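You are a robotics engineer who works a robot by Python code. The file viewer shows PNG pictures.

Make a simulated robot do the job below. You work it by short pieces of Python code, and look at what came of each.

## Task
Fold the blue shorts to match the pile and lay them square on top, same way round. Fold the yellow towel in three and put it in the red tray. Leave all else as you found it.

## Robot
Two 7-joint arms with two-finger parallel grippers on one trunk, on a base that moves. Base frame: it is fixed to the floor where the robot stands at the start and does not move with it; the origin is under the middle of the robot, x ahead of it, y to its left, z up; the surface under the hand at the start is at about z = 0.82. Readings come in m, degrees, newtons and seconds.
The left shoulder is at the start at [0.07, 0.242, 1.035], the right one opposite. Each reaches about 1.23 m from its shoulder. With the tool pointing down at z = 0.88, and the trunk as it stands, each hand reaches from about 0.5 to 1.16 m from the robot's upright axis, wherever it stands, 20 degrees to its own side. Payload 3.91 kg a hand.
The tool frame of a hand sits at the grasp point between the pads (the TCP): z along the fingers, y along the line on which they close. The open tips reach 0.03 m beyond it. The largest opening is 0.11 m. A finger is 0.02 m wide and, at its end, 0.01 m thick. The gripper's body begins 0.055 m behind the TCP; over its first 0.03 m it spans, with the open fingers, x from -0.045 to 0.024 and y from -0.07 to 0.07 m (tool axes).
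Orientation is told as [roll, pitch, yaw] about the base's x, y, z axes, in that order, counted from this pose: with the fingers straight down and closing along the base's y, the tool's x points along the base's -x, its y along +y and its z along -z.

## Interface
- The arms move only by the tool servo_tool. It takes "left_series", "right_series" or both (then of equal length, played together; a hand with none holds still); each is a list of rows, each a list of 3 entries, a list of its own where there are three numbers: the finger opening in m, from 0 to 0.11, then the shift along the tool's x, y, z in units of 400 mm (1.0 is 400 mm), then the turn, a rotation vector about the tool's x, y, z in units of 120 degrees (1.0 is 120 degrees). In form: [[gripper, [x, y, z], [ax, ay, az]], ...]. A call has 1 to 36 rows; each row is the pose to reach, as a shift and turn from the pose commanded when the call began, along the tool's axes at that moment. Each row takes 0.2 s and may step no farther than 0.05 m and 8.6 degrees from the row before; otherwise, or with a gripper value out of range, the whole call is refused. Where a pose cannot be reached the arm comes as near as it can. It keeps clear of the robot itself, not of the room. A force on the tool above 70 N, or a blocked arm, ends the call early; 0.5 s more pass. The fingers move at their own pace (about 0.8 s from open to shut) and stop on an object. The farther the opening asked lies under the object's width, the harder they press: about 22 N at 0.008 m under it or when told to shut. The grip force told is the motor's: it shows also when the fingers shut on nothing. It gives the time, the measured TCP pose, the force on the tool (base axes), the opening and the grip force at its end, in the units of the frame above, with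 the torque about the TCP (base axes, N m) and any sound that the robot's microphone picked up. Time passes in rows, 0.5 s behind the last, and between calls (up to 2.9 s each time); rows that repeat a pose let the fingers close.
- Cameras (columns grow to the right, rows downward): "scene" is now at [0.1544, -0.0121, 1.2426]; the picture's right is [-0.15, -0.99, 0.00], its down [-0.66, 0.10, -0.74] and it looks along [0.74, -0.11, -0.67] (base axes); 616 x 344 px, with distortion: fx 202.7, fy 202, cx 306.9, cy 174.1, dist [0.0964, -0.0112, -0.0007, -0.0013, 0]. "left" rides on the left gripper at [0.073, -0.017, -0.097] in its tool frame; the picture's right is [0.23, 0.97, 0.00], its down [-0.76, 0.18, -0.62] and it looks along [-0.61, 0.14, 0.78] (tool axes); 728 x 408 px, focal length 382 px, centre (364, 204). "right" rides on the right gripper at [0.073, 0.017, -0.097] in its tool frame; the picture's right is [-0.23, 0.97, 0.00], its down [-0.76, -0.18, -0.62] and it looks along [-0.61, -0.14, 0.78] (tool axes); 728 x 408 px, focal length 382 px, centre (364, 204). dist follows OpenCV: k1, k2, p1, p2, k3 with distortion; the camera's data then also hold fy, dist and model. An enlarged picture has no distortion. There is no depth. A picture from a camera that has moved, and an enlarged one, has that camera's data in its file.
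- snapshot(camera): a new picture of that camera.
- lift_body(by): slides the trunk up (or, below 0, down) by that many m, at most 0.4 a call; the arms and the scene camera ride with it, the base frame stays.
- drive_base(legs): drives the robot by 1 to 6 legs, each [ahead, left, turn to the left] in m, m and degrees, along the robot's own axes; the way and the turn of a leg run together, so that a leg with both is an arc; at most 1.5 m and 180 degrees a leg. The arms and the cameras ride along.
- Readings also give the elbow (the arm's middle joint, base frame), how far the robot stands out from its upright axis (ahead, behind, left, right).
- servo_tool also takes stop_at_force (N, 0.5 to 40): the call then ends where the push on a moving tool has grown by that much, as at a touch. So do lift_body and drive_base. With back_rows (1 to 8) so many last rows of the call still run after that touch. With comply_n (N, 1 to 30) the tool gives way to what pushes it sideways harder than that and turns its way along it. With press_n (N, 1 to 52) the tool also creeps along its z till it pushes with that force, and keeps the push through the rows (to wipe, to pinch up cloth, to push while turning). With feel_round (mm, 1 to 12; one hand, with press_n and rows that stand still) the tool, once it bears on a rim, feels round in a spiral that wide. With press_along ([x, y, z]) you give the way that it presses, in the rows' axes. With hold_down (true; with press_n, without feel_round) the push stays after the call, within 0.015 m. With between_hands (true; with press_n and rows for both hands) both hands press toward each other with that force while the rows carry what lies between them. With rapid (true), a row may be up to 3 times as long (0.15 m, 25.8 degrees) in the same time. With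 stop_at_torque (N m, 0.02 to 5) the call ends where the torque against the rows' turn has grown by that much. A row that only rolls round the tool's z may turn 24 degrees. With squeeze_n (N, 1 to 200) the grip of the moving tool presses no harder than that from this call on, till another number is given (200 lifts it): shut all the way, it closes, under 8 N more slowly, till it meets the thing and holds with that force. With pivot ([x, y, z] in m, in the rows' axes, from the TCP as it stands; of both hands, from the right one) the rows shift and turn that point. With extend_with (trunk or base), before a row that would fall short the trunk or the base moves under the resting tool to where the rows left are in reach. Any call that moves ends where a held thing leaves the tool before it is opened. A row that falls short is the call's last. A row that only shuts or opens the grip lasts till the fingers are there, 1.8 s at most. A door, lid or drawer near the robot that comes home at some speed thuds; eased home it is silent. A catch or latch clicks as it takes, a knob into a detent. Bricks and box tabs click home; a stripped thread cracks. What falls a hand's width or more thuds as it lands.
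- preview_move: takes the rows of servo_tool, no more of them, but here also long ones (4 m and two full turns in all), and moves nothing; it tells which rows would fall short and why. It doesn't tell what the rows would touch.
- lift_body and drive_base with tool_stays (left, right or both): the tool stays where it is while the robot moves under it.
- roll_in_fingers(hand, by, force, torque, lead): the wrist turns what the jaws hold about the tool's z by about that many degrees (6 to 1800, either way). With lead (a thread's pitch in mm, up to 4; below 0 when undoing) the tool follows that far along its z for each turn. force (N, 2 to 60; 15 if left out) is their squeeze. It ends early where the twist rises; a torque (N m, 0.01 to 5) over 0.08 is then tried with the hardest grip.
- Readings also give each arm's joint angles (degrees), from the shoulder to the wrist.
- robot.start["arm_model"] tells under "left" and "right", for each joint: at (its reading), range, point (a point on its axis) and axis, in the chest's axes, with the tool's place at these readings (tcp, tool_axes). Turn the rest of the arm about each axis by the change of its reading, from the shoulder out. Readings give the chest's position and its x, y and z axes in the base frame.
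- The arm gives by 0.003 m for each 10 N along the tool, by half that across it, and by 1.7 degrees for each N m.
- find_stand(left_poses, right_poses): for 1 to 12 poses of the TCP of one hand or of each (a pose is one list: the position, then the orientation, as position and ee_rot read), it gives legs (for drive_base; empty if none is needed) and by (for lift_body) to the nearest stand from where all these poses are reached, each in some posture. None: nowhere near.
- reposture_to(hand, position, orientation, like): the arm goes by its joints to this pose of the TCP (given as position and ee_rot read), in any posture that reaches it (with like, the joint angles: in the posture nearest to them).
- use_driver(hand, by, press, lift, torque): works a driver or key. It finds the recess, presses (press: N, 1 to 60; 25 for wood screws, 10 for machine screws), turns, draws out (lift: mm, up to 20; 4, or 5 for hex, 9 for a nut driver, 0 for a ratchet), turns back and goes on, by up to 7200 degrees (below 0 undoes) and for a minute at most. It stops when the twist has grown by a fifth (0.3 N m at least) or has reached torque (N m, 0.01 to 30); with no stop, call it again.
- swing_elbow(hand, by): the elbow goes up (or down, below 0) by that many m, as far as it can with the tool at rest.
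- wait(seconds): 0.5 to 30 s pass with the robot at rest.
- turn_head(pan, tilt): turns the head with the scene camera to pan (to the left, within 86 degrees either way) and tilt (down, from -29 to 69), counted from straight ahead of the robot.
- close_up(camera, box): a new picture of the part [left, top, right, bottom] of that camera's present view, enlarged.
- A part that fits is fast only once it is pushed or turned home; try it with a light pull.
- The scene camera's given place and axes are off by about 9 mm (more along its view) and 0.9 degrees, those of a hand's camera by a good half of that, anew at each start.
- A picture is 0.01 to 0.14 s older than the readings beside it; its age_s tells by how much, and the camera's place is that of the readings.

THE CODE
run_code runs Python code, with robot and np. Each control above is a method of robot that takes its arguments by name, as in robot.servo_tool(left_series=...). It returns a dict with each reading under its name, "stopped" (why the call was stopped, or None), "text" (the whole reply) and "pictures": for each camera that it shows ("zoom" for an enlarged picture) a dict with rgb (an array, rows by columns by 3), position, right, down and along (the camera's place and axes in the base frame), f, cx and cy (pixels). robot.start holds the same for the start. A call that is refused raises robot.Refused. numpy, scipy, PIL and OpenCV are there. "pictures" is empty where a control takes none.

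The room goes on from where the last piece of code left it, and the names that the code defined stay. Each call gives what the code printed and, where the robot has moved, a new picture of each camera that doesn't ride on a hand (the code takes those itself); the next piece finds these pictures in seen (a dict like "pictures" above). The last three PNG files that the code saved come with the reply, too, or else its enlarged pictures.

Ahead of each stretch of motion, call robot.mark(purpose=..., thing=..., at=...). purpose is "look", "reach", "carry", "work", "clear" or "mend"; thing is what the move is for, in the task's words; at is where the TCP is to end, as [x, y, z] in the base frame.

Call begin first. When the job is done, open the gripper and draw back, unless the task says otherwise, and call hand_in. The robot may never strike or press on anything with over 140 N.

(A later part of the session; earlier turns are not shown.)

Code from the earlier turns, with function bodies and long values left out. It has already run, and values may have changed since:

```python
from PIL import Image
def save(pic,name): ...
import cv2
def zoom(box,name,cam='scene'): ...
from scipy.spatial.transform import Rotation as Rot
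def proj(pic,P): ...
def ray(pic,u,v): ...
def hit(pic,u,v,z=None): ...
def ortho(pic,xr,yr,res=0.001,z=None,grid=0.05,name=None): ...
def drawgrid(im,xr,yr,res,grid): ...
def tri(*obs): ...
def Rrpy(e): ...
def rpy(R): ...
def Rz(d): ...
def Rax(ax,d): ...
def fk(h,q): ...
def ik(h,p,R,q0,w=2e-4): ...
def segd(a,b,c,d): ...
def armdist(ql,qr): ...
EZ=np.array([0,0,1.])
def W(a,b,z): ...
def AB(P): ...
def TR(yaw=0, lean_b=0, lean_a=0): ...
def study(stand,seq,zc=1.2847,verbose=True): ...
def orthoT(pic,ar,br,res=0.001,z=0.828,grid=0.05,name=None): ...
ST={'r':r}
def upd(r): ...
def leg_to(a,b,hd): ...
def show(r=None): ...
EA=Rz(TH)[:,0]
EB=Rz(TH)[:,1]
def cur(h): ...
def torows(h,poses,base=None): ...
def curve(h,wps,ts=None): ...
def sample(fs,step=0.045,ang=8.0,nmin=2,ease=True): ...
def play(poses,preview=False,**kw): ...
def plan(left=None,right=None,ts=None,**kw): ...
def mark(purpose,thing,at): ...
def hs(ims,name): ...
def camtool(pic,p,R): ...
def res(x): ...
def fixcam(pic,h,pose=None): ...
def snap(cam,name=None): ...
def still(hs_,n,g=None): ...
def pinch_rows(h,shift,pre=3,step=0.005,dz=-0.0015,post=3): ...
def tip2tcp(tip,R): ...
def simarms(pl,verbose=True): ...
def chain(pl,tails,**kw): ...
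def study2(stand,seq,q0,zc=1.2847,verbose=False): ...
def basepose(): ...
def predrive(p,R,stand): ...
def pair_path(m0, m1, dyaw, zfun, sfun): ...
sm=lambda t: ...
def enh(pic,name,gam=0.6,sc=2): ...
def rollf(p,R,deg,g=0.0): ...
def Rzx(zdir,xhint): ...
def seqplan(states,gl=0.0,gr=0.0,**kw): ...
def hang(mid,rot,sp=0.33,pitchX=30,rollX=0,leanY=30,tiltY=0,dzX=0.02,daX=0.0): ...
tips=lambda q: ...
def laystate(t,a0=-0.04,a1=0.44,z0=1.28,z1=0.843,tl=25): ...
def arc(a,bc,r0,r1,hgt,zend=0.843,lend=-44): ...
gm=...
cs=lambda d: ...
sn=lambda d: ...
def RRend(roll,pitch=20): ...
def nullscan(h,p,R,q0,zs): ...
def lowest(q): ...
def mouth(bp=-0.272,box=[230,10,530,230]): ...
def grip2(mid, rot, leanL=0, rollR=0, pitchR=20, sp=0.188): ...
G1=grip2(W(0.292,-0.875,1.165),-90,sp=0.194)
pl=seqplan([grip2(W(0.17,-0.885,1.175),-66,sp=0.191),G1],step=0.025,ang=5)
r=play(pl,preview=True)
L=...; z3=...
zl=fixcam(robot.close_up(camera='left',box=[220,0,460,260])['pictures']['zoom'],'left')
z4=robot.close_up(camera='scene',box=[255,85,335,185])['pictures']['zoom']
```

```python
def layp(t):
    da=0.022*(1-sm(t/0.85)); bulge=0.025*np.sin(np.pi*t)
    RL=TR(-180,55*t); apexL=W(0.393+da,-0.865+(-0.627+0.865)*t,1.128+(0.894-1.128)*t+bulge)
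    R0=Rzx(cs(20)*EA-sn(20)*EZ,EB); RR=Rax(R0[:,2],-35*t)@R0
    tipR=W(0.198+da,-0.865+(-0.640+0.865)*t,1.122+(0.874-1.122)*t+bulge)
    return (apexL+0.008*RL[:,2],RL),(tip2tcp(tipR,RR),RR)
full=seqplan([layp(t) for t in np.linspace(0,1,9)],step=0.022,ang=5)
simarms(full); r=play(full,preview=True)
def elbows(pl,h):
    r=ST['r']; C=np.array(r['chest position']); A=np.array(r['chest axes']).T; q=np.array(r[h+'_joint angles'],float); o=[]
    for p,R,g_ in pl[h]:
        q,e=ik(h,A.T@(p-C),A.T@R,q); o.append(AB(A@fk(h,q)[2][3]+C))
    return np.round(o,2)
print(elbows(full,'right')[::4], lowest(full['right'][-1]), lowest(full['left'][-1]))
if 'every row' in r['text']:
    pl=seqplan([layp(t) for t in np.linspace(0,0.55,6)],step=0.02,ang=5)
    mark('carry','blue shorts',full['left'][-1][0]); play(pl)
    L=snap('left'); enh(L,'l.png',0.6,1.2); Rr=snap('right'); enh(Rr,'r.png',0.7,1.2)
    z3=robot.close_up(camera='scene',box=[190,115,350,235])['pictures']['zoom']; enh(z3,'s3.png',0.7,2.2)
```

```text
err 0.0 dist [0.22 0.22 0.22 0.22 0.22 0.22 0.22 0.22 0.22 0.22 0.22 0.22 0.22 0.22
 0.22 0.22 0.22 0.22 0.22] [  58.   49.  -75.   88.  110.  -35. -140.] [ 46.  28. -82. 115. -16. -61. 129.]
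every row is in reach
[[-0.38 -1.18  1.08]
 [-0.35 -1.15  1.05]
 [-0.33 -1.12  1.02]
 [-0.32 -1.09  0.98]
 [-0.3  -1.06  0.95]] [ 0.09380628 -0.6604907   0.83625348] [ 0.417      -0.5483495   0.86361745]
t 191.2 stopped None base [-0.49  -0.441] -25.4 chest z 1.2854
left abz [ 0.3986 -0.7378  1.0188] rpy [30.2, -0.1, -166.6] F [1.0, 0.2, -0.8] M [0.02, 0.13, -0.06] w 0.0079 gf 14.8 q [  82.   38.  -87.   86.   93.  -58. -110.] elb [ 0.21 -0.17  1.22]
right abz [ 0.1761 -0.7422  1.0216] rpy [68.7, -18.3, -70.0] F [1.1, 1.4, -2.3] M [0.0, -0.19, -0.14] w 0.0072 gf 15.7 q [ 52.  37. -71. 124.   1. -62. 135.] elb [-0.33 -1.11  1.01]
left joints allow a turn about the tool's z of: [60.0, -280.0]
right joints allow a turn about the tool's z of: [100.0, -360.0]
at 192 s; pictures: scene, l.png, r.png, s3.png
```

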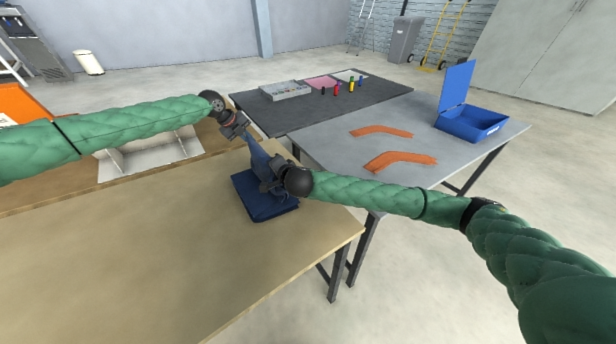

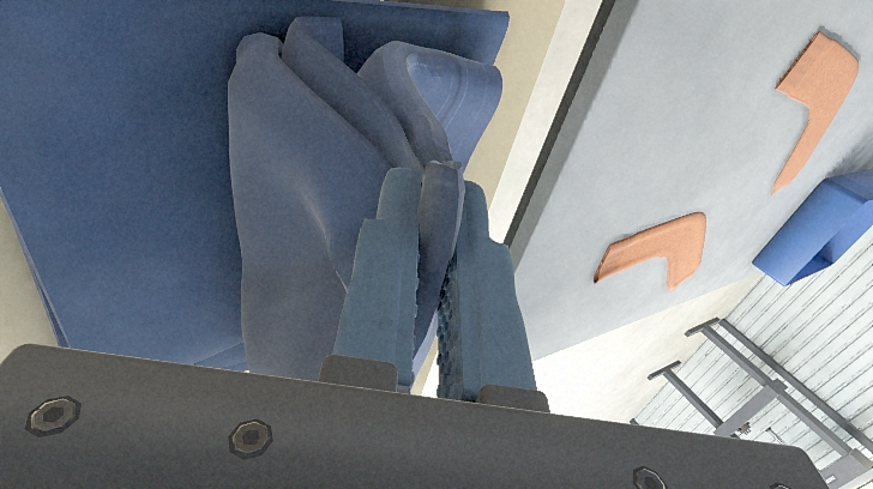

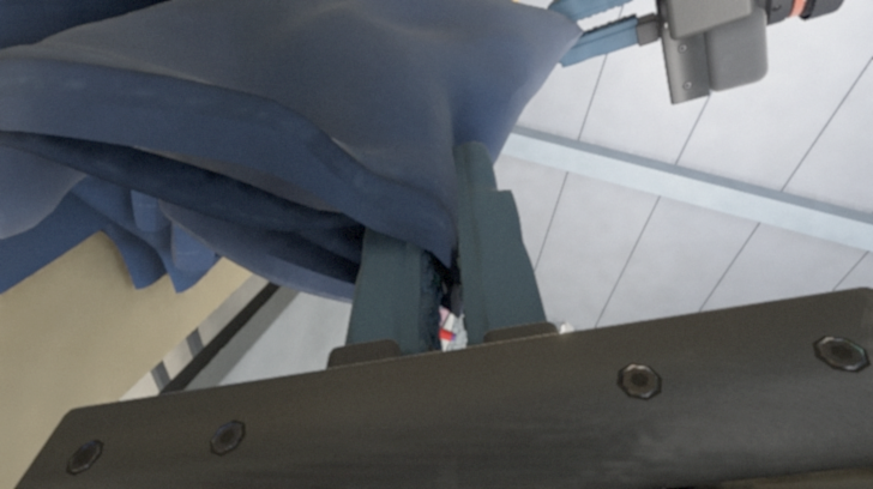

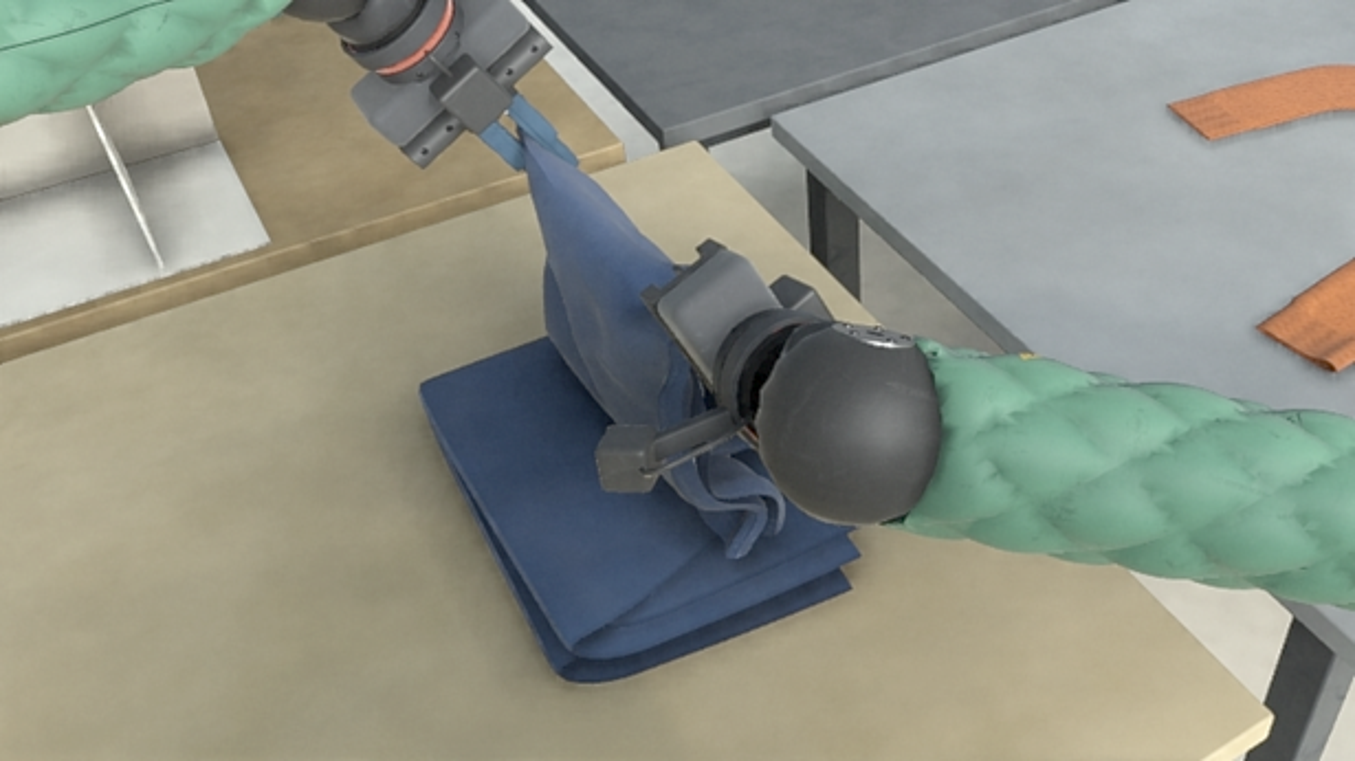

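```python
def layq(b_,z_,t,da=0.0):
    RL=TR(-180,55*t); apexL=W(0.398+da,b_,z_)
    R0=Rzx(cs(20)*EA-sn(20)*EZ,EB); RR=Rax(R0[:,2],-35*t)@R0
    tipR=W(0.203+da,b_-0.013*t,z_-0.006-0.014*t)
    return (apexL+0.008*RL[:,2],RL),(tip2tcp(tipR,RR),RR)
back=[layq(-0.79,1.10,0.3,0.01),layq(-0.87,1.165,0.0,0.015),layq(-0.935,1.15,0.0,0.015)]
down=[layq(-0.93,1.115,0,0.015),layq(-0.885,1.072,0.1,0.015),layq(-0.82,1.047,0.3,0.012),layq(-0.74,1.01,0.55,0.006)]
plb=seqplan(back,step=0.025,ang=5); full=seqplan(back+down,step=0.025,ang=5)
r=play(full,preview=True)
if 'every row' in r['text']:
    mark('mend','blue shorts',plb['left'][-1][0]); play(plb)
    L=snap('left'); enh(L,'l.png',0.6,1.2)
    z3=robot.close_up(camera='scene',box=[200,85,380,235])['pictures']['zoom']; enh(z3,'s3.png',0.7,2.2)
```

```text
every row is in reach
t 198.9 stopped None base [-0.49  -0.441] -25.4 chest z 1.286
left abz [ 0.4124 -0.9373  1.1418] rpy [0.0, 0.3, -166.6] F [-0.3, 0.1, -1.4] M [-0.07, -0.02, 0.02] w 0.0079 gf 14.6 q [  95.    4.  -95.   45.   96.  -90. -114.] elb [ 0.16 -0.48  1.33]
right abz [ 0.1896 -0.935   1.1537] rpy [70.1, -0.2, -76.6] F [0.9, 1.4, -3.2] M [-0.06, -0.23, -0.15] w 0.007 gf 16.1 q [ 58.  50. -58. 120.  28. -50. 138.] elb [-0.41 -1.19  1.1 ]
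left joints allow a turn about the tool's z of: [50.0, -290.0]
right joints allow a turn about the tool's z of: [100.0, -360.0]
at 200 s; pictures: scene, l.png, s3.png
```

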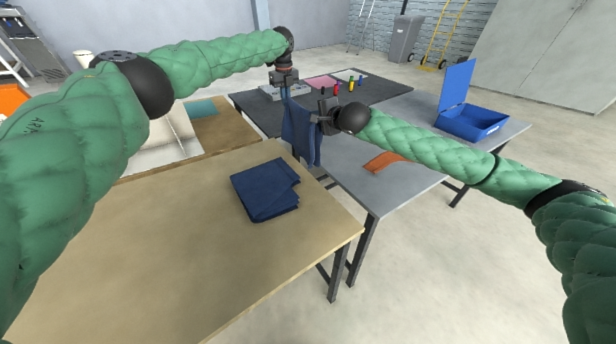

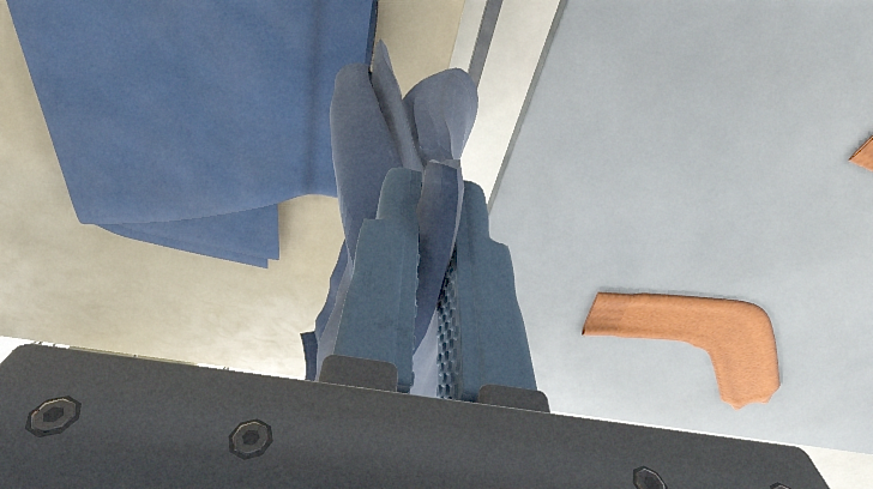

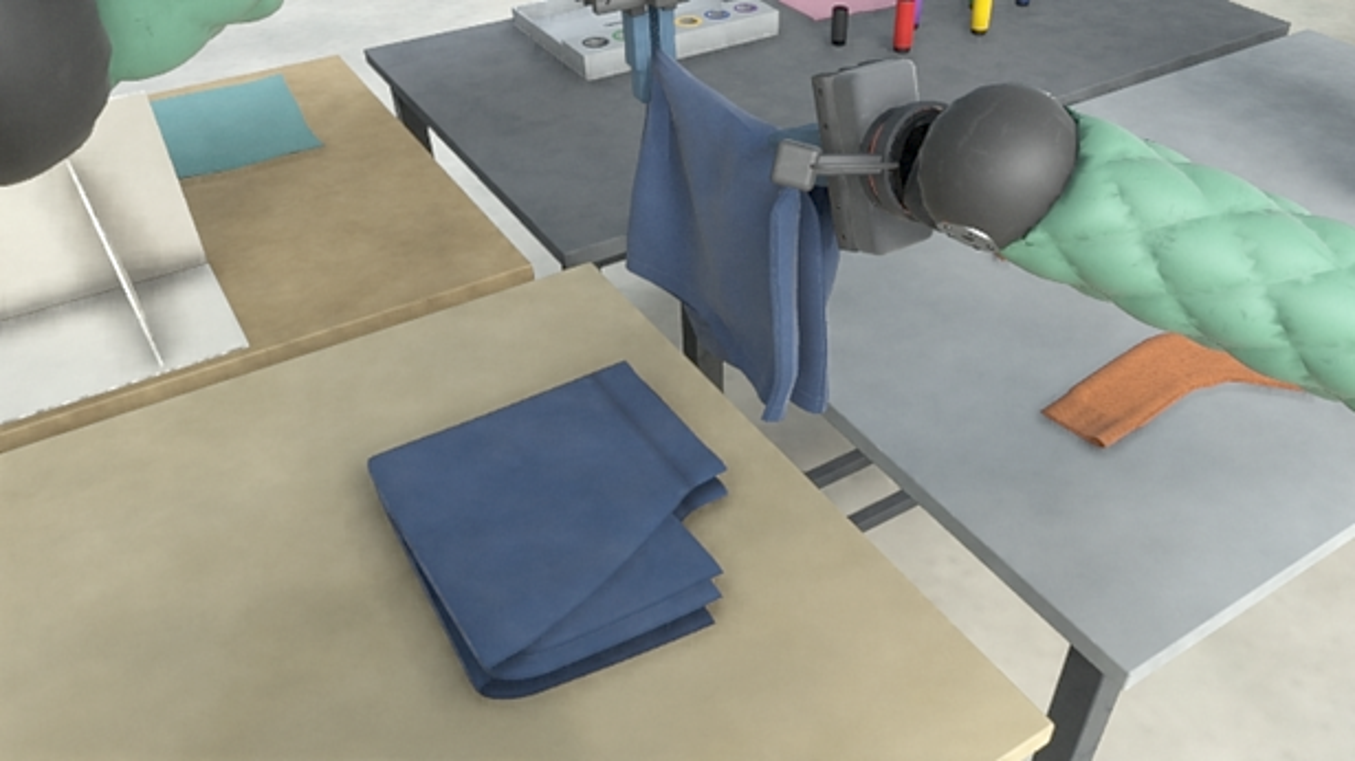

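```python
def hitplane(pic,u,v,n,P0):
    d=ray(pic,u,v); return pic['position']+d*((P0-pic['position'])@n)/(d@n)
for n_,(u,v),as_ in (('near outer',(772,419),(0.13,0.15,0.17)),('near inner',(820,412),(0.13,0.15,0.17)),('far',(628,268),(0.38,0.40))):
    print(n_,[AB(hitplane(z3,u/2.2,v/2.2,EA,W(a_,0,0))).round(3).tolist() for a_ in as_])
print(AB(tri((L,304/1.2,333/1.2),(z3,765/2.2,417/2.2))[0]).round(3),AB(tri((L,338/1.2,70/1.2),(z3,628/2.2,268/2.2))[0]).round(3))
```

```text
near outer [[0.13, -0.864, 0.993], [0.15, -0.878, 0.972], [0.17, -0.892, 0.951]]
near inner [[0.13, -0.909, 0.978], [0.15, -0.924, 0.957], [0.17, -0.94, 0.936]]
far [[0.38, -0.878, 0.988], [0.4, -0.887, 0.974]]
[ 0.163 -0.879  0.964] [ 0.4   -0.887  0.974]
at 200 s; pictures: none, as the robot has not moved
```

```python
print('table edge',AB(hit(L,463/1.2,3/1.2,0.82)).round(3),'grey edge',AB(hit(L,566/1.2,3/1.2,0.82)).round(3))
down=[layq(-0.96,1.11,0,0.012),layq(-0.94,1.058,0.03,0.012),layq(-0.895,1.03,0.12,0.012),layq(-0.80,1.02,0.35,0.01),layq(-0.73,0.99,0.58,0.005)]
pl=seqplan(down,step=0.02,ang=5)
r=play(pl,preview=True)
if 'every row' in r['text']:
    mark('carry','blue shorts',layq(-0.627,0.894,1)[0][0]); play(pl)
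    L=snap('left'); enh(L,'l.png',0.6,1.2); Rr=snap('right'); enh(Rr,'r.png',0.7,1.2)
    z3=robot.close_up(camera='scene',box=[190,115,350,235])['pictures']['zoom']; enh(z3,'s3.png',0.7,2.2)
```

```text
table edge [ 0.423 -0.959  0.82 ] grey edge [ 0.442 -1.041  0.82 ]
every row is in reach
t 206.6 stopped None base [-0.49  -0.441] -25.4 chest z 1.2857
left abz [ 0.4035 -0.7323  0.9835] rpy [31.9, -0.2, -166.5] F [1.1, -0.4, -1.4] M [-0.02, 0.16, -0.09] w 0.0078 gf 14.3 q [  80.   38.  -88.   85.   94.  -54. -112.] elb [ 0.2  -0.17  1.21]
right abz [ 0.1793 -0.7376  0.9868] rpy [68.6, -18.8, -69.2] F [1.0, 1.4, -2.6] M [-0.01, -0.23, -0.17] w 0.007 gf 16.3 q [ 46.  35. -69. 122.  -2. -59. 132.] elb [-0.34 -1.1   0.98]
left joints allow a turn about the tool's z of: [50.0, -290.0]
right joints allow a turn about the tool's z of: [110.0, -360.0]
at 207 s; pictures: scene, l.png, r.png, s3.png
```

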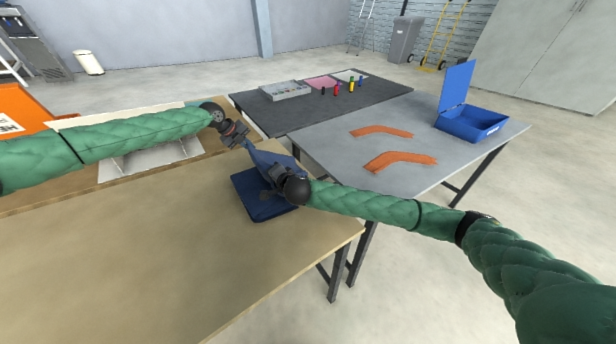

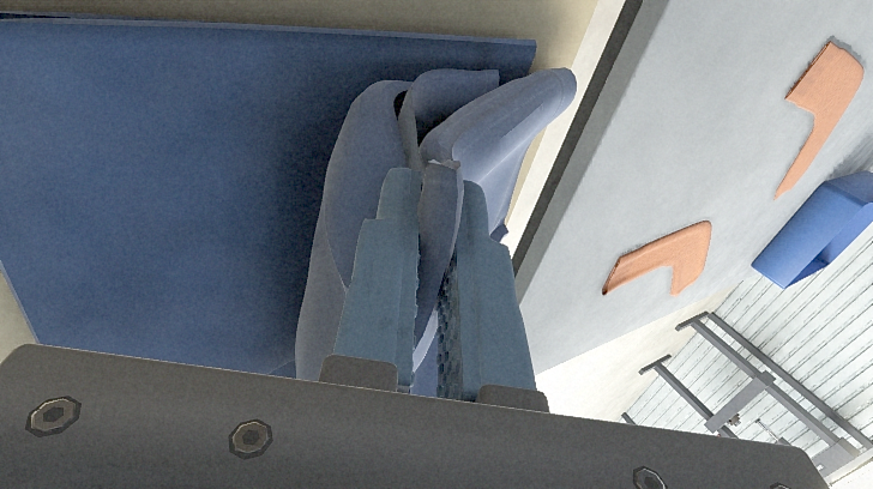

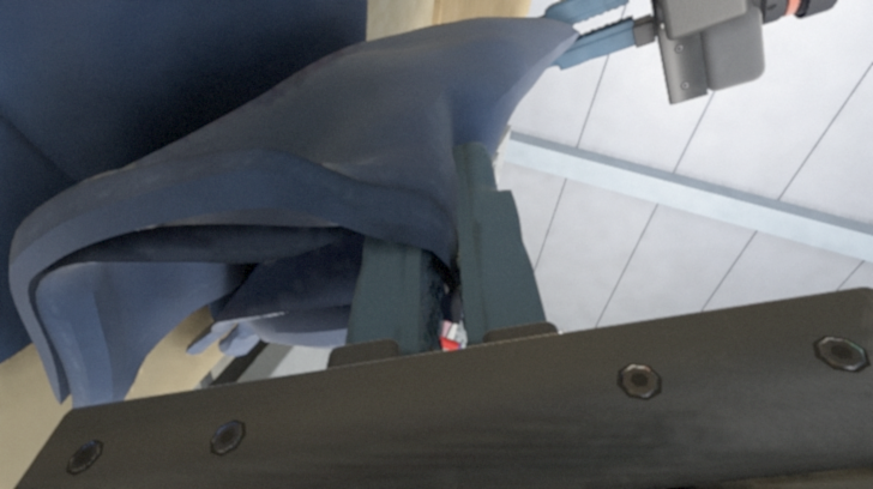

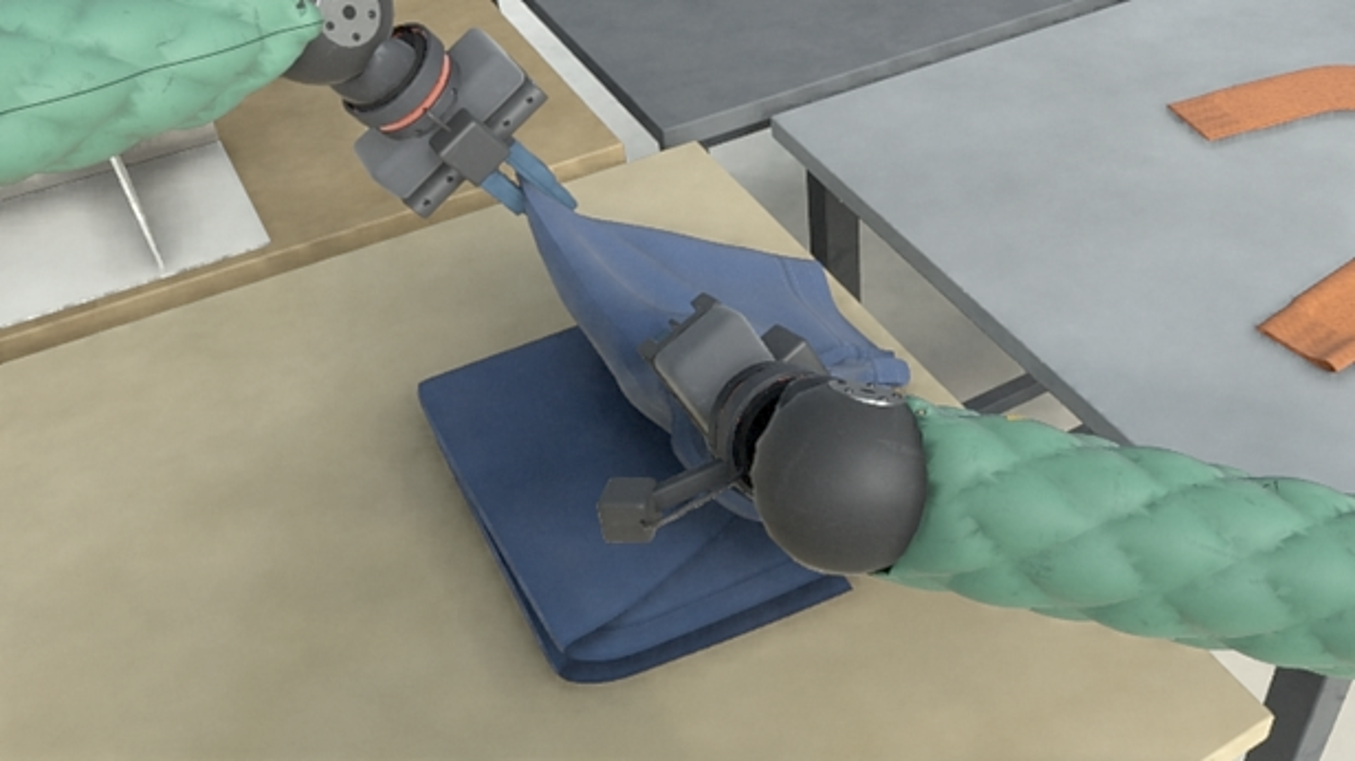

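```python
pl=seqplan([layq(-0.675,0.945,0.8,0.002),layq(-0.627,0.896,1.0,0.0)],step=0.018,ang=5)
print(elbows(pl,'right')[-1])
r=play(pl,preview=True)
if 'every row' in r['text']:
    mark('carry','blue shorts',pl['left'][-1][0]); play(pl)
    L=snap('left'); enh(L,'l.png',0.6,1.2); Rr=snap('right'); enh(Rr,'r.png',0.7,1.2)
    z3=robot.close_up(camera='scene',box=[180,125,340,245])['pictures']['zoom']; enh(z3,'s3.png',0.7,2.2)
```

```text
[-0.31 -1.04  0.93]
every row is in reach
t 209.7 stopped None base [-0.49  -0.441] -25.4 chest z 1.2862
left abz [ 0.3982 -0.6337  0.8911] rpy [54.9, 0.0, -166.5] F [1.9, -0.8, -0.2] M [-0.03, 0.13, -0.16] w 0.0078 gf 14.2 q [  60.   49.  -76.   89.  110.  -34. -139.] elb [ 0.14 -0.05  1.1 ]
right abz [ 0.175  -0.6393  0.8865] rpy [66.5, -32.5, -63.5] F [1.6, 0.3, -1.8] M [-0.02, -0.22, -0.16] w 0.0068 gf 16.0 q [ 43.  27. -79. 116. -16. -61. 126.] elb [-0.31 -1.04  0.93]
left joints allow a turn about the tool's z of: [30.0, -340.0]
right joints allow a turn about the tool's z of: [110.0, -360.0]
at 211 s; pictures: scene, l.png, r.png, s3.png
```

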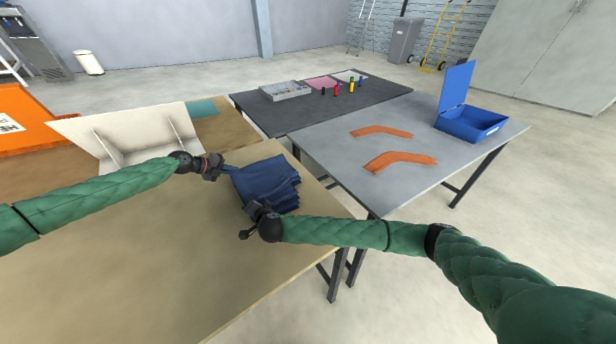

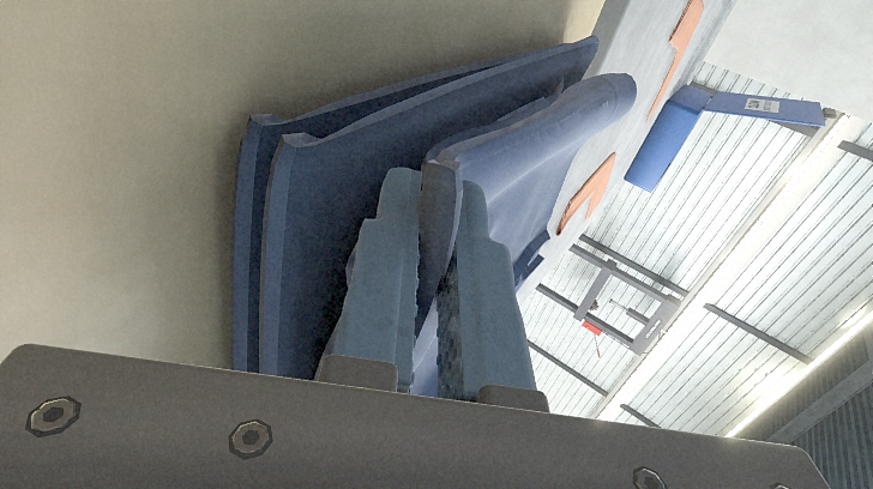

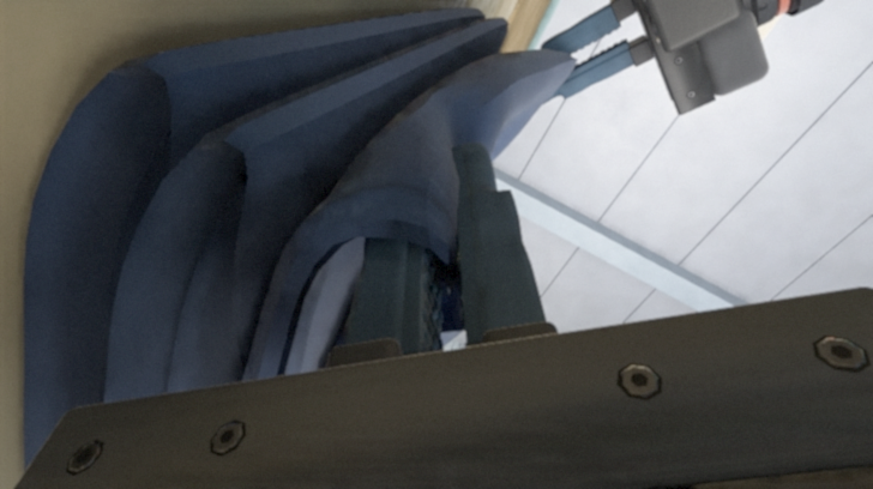

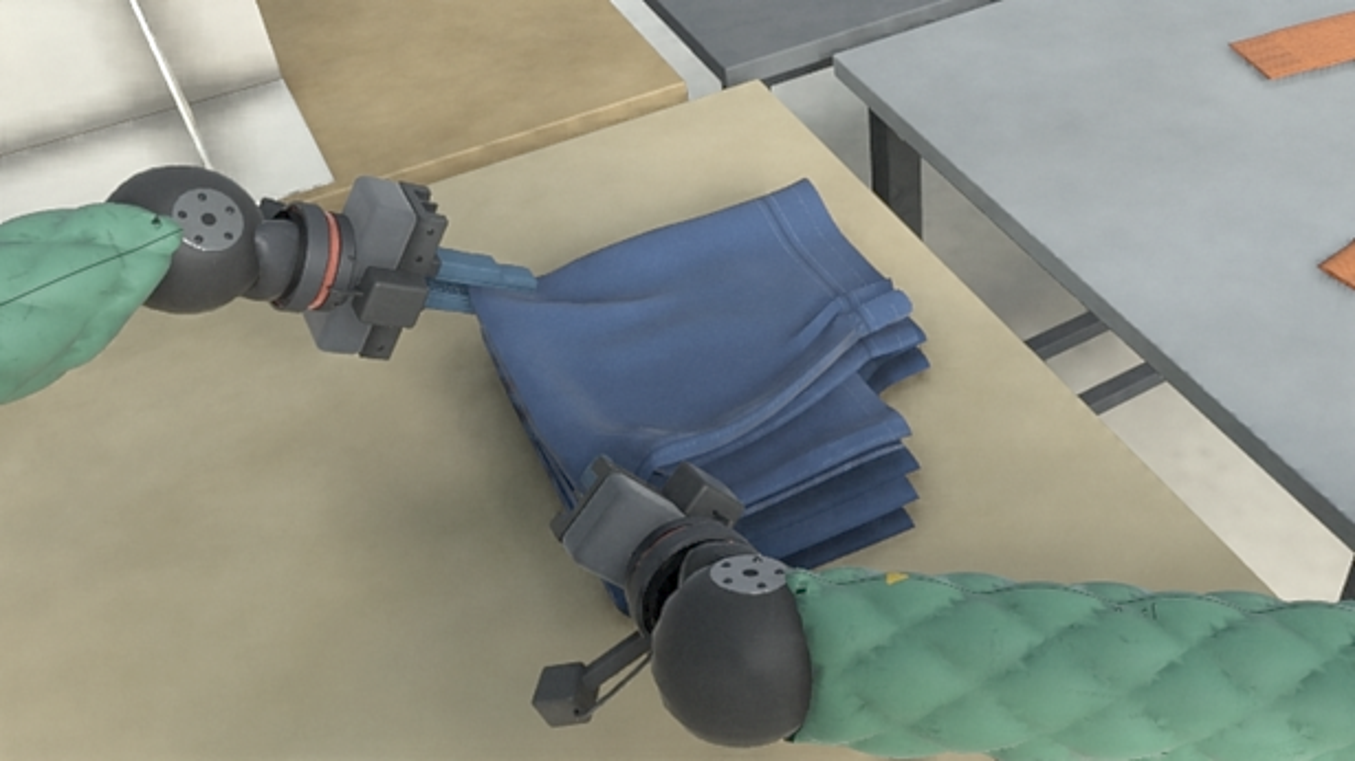

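```python
def outline(im,ar,br,res,pts,col=(255,0,0)):
    q=np.array([[(br[1]-b_)/res,(ar[1]-a_)/res] for a_,b_ in pts]).astype(np.int32); cv2.polylines(im,[q],True,col,1); return im
PILE=[(0.427,-0.615),(0.427,-0.886),(0.229,-0.886),(0.229,-0.85),(0.21,-0.817),(0.13,-0.817),(0.11,-0.803),(0.12,-0.64),(0.145,-0.617)]
ar,br=(0.04,0.48),(-0.96,-0.54)
hs([outline(gm(orthoT(z3,ar,br,res=0.0007,z=z_,grid=0.05)),ar,br,0.0007,PILE) for z_ in (0.858,0.875)],'a.png')
```

```text
at 211 s; pictures: a.png
```

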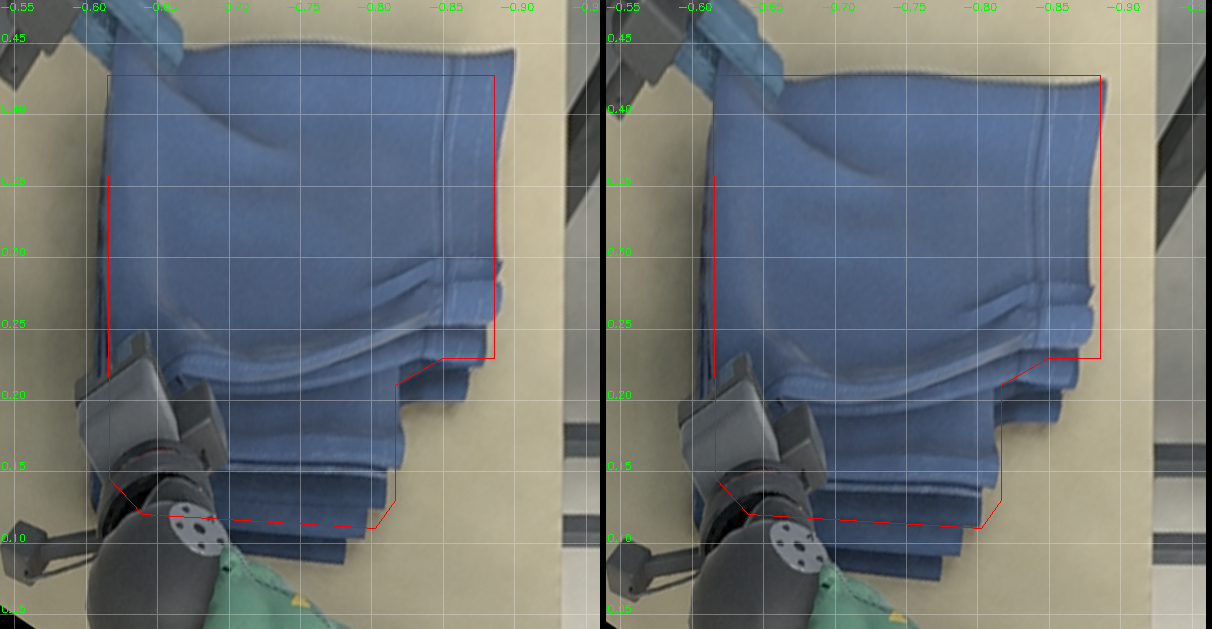

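```python
pL,RL=cur('left'); pR,RR=cur('right')
rowsR=[(pR+0.002*EZ,RR,0.014),(pR+0.003*EZ,RR,0.022),(pR+0.003*EZ-0.008*EA,RR,0.022),(pR+0.004*EZ-0.025*EA,RR,0.022),(pR+0.006*EZ-0.045*EA,RR,0.022),(pR+0.010*EZ-0.065*EA,RR,0.022),(pR+0.018*EZ-0.082*EA,RR,0.022),(pR+0.035*EZ-0.095*EA,RR,0.022),(pR+0.06*EZ-0.10*EA,RR,0.022),(pR+0.085*EZ-0.10*EA,RR,0.022)]
pL2=pL-0.004*EZ-0.004*EA
rowsL=[(pL,RL,0)]*2+[(pL2,RL,0)]*3+[(pL2+0.002*EZ,RL,0.016),(pL2+0.004*EZ,RL,0.026),(pL2+0.006*EZ+0.012*EB,RL,0.028),(pL2+0.010*EZ+0.035*EB,RL,0.028),(pL2+0.022*EZ+0.062*EB,RL,0.028)]
pl={'left':rowsL,'right':rowsR}
pl=chain(pl,{'left':[(W(0.37,-0.47,0.99),TR(-150,35),0.04),(W(0.30,-0.42,1.08),TR(-100,5),0.05)],'right':[(W(0.05,-0.72,1.04),TR(-20,-10,-45),0.04),(W(0.05,-0.88,1.10),TR(-25,0,-10),0.05)]})
print(len(pl['left']),np.degrees([Rot.from_matrix(pl['right'][i][1].T@pl['right'][-1][1]).magnitude() for i in (9,)])); simarms(pl); r=play(pl,preview=True)
```

```text
24 [66.88198877]
err 0.0 dist [0.22 0.22 0.23 0.24 0.26 0.28 0.3  0.32 0.33 0.33 0.34 0.35 0.37 0.39
 0.4  0.42 0.43 0.44 0.45 0.47 0.49 0.49 0.49 0.49] [ 85.  65. -86. 113.  89. -86. -27.] [ 79.  50. -77. 121.  79. -90.  69.]
every row is in reach
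at 214 s; pictures: scene
```

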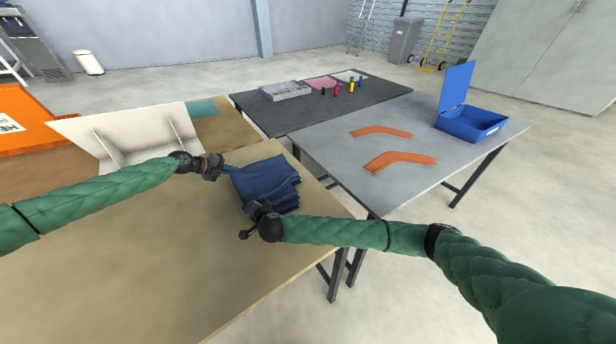

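```python
print(np.round([lowest(q)[2] for q in pl['right']],3))
mark('clear','blue shorts',pl['left'][-1][0]); play(pl)
L=snap('left'); enh(L,'l.png',0.6,1.2)
z3=robot.close_up(camera='scene',box=[205,140,325,232])['pictures']['zoom']; enh(z3,'s3.png',0.7,2.2)
hs([outline(gm(orthoT(z3,ar,br,res=0.0007,z=z_,grid=0.05)),ar,br,0.0007,PILE) for z_ in (0.858,0.872)],'a.png')
```

```text
[0.84  0.841 0.841 0.842 0.844 0.848 0.856 0.873 0.898 0.923 0.935 0.958
 0.971 0.983 0.996 1.006 1.014 1.022 1.03  1.039 1.047 1.056 1.063 1.066]
t 219.3 stopped None base [-0.49  -0.441] -25.4 chest z 1.2853
left abz [ 0.3001 -0.4184  1.0788] rpy [1.0, -5.3, -86.6] F [0.6, 0.3, -0.5] M [-0.04, 0.07, 0.0] w 0.049 gf 0.0 q [ 87.  66. -88. 114.  90. -85. -27.] elb [0.11 0.07 1.27]
right abz [ 0.051  -0.8798  1.1016] rpy [4.0, -9.0, -11.4] F [-0.2, 0.1, -0.3] M [-0.03, -0.04, -0.01] w 0.0488 gf 0.0 q [ 80.  50. -78. 122.  80. -90.  70.] elb [-0.36 -1.2   1.23]
left joints allow a turn about the tool's z of: [140.0, -200.0]
right joints allow a turn about the tool's z of: [100.0, -240.0]
at 219 s; pictures: scene, l.png, s3.png, a.png
```

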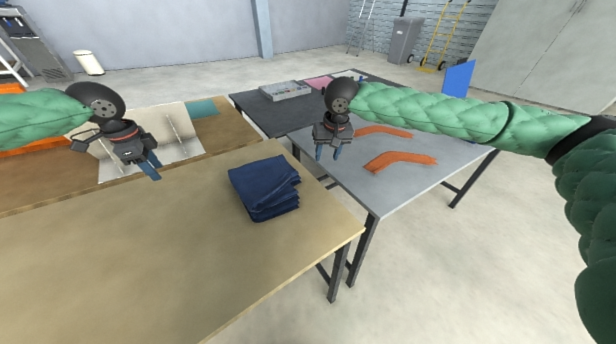

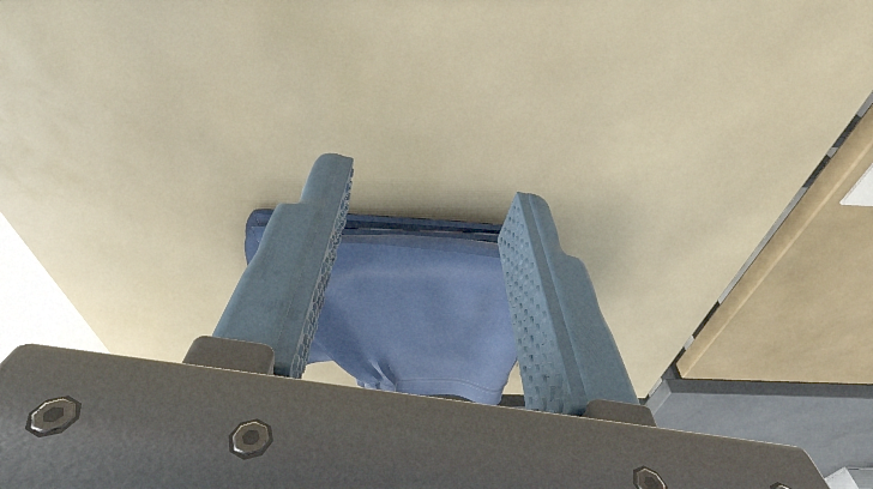

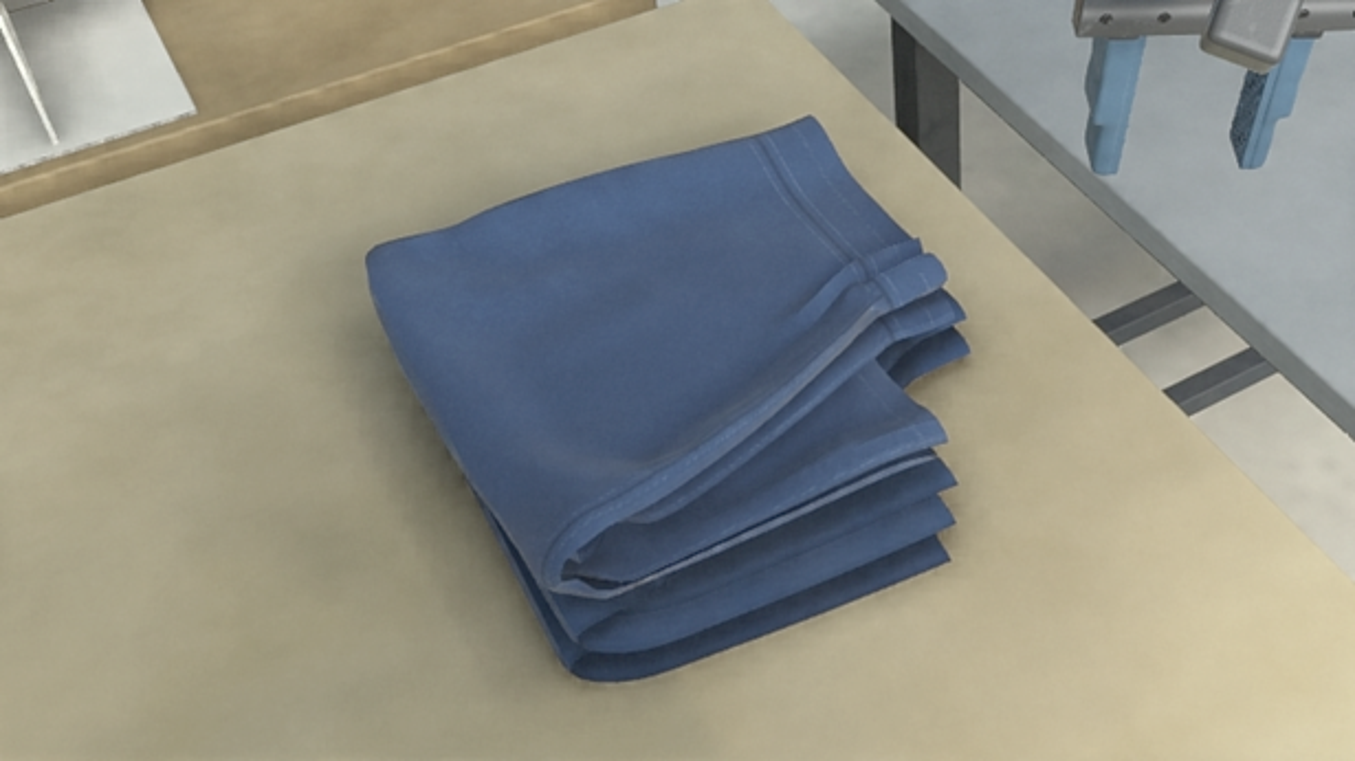

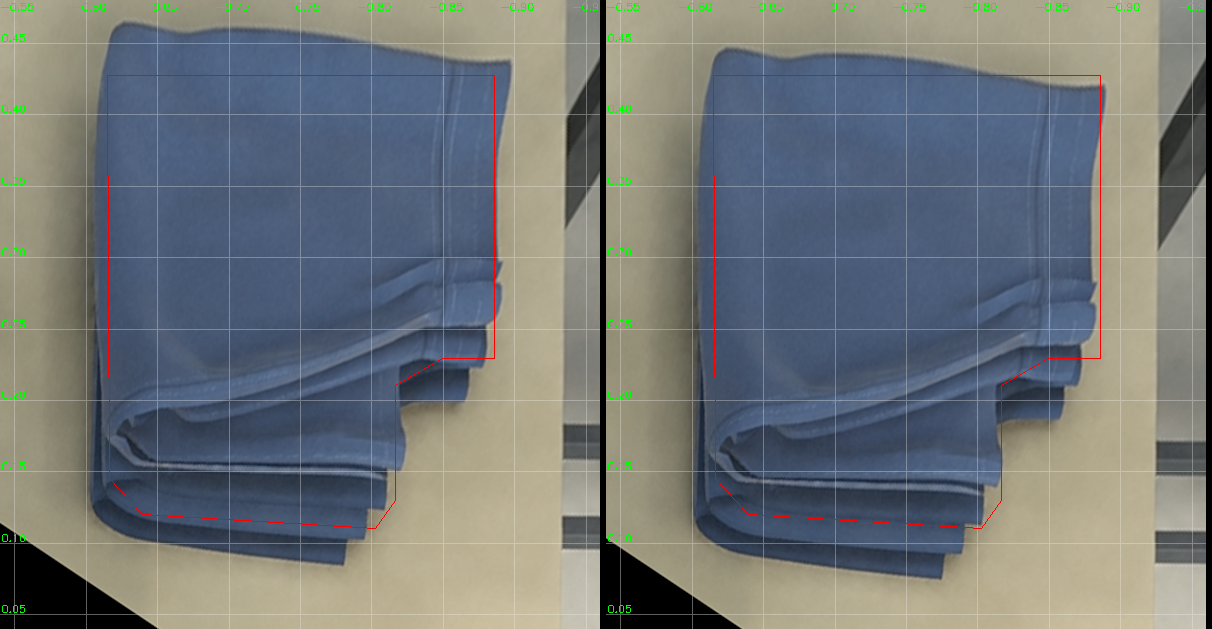

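```python
stand=(-0.52,0.30,3)
lg=leg_to(*stand); print(lg)
mark('reach','yellow towel',W(0.05,0.45,0.95))
r=upd(robot.drive_base(legs=[lg])); show()
```

```text
[-0.1749780446851446, 0.7286515975310989, 28.35]
t 224.1 stopped None base [-0.508  0.304] 3.6 chest z 1.2853
left abz [0.1722 0.7078 1.0791] rpy [0.9, -5.2, -57.7] F [0.5, -0.2, -0.6] M [0.01, 0.05, 0.01] w 0.049 gf 0.1 q [ 87.  66. -88. 114.  90. -85. -27.] elb [-0.23  1.04  1.27]
right abz [0.1783 0.1842 1.1011] rpy [4.1, -9.1, 17.5] F [0.2, 0.1, -0.5] M [-0.01, 0.01, -0.02] w 0.0488 gf 0.1 q [ 80.  50. -78. 122.  80. -90.  70.] elb [-0.03 -0.3   1.23]
at 224 s; pictures: scene
```

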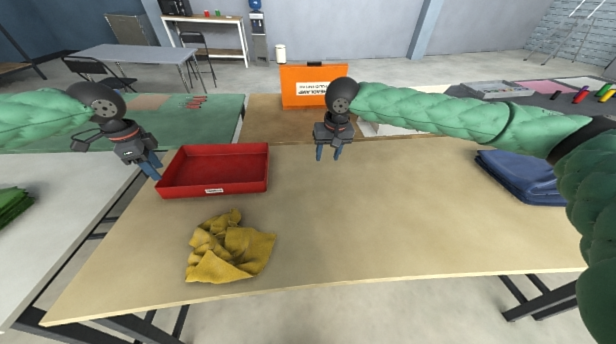

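```python
S5=seen['scene']
zt5=robot.close_up(camera='scene',box=[165,200,300,292])['pictures']['zoom']; enh(zt5,'t.png',1.0,2.2)
ztr5=robot.close_up(camera='scene',box=[140,130,290,210])['pictures']['zoom']; enh(ztr5,'tr.png',0.9,2)
Image.fromarray(orthoT(S5,(-0.2,0.7),(-0.7,1.1),res=0.0014,z=0.82,grid=0.1)).save('a.png')
```

```text
at 224 s; pictures: t.png, tr.png, a.png
```

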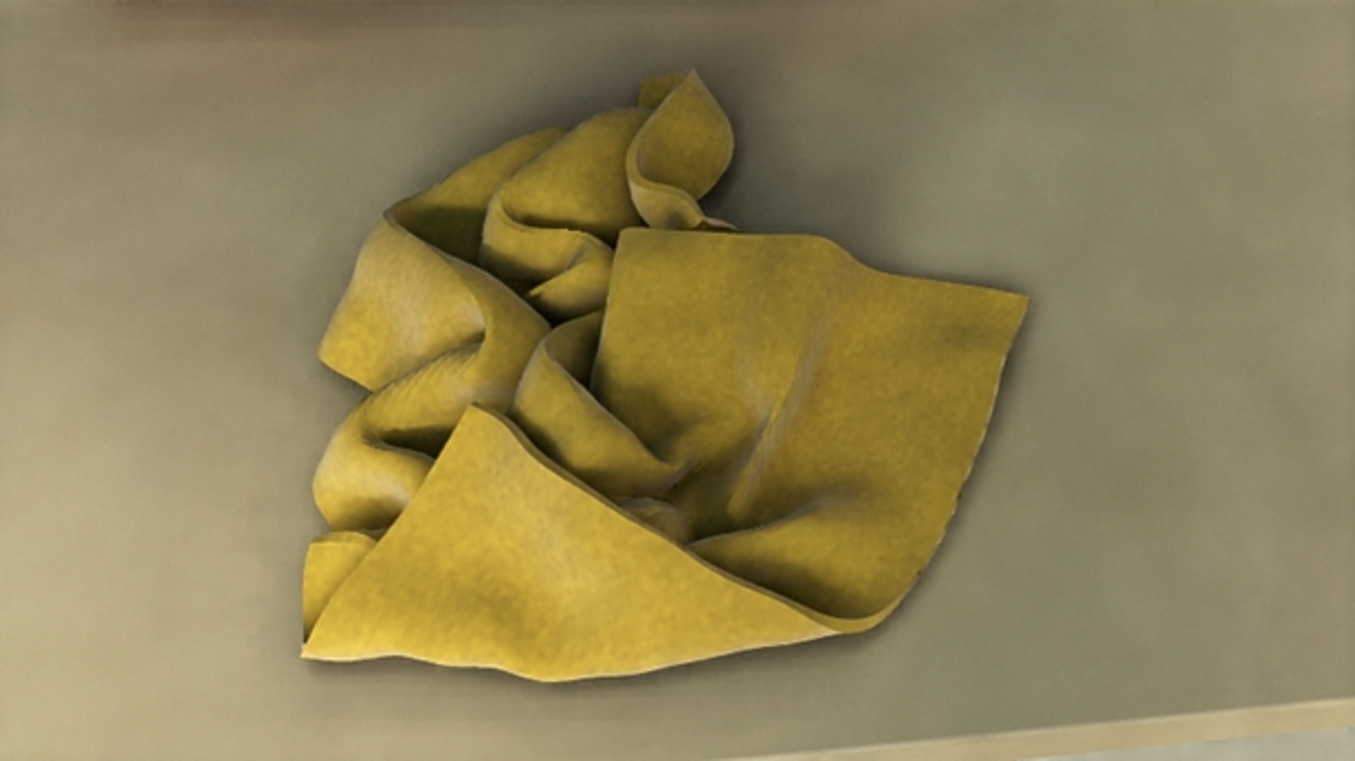

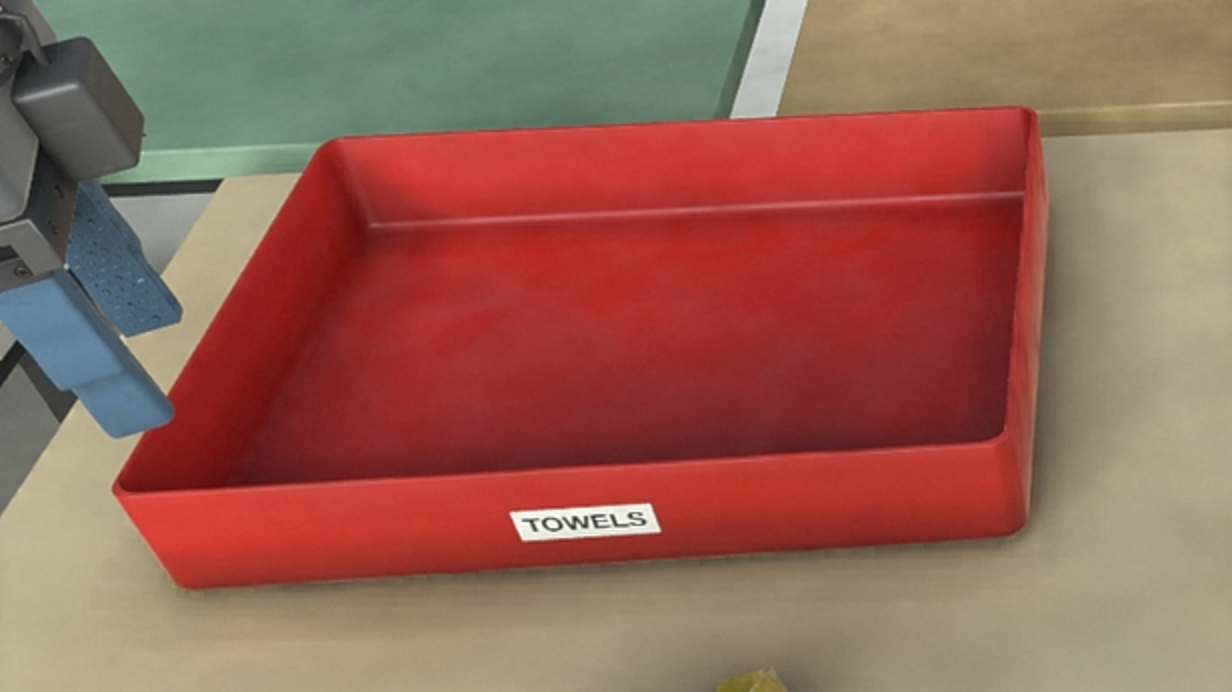

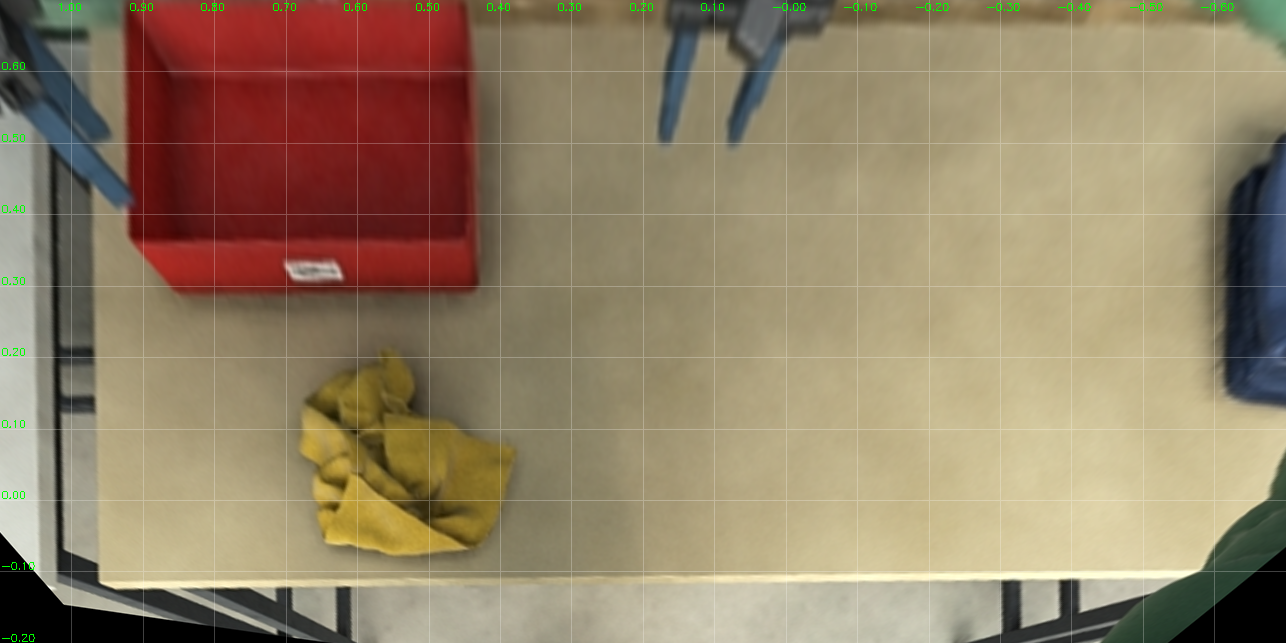

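```python
L=snap('left'); enh(L,'l.png',0.9,1.5)
A_=hit(zt5,1029/2.2,297/2.2,0.828); print('A',AB(A_).round(3))
pts={'A':(1029,297),'a1':(965,480),'a2':(915,580),'a3':(860,628),'a4':(690,548),'B':(471,405),'C':(622,230),'D':(303,655)}
zz={'A':0.828,'a1':0.828,'a2':0.83,'a3':0.845,'a4':0.875,'B':0.875,'C':0.87,'D':0.83}
Q={k:hit(zt5,u/2.2,v/2.2,zz[k]) for k,(u,v) in pts.items()}
for k in Q: print(k,AB(Q[k]).round(3))
ks=['A','a1','a2','a3','a4','B']; print('edge',sum(np.linalg.norm(Q[ks[i+1]]-Q[ks[i]]) for i in range(5)))
```

```text
A [0.065 0.375 0.828]
A [0.065 0.375 0.828]
a1 [-0.016  0.398  0.828]
a2 [-0.055  0.415  0.83 ]
a3 [-0.078  0.431  0.845]
a4 [-0.057  0.489  0.875]
B [0.006 0.582 0.875]
C [0.085 0.542 0.87 ]
D [-0.064  0.639  0.83 ]
edge 0.33930741673253184
at 224 s; pictures: l.png
```

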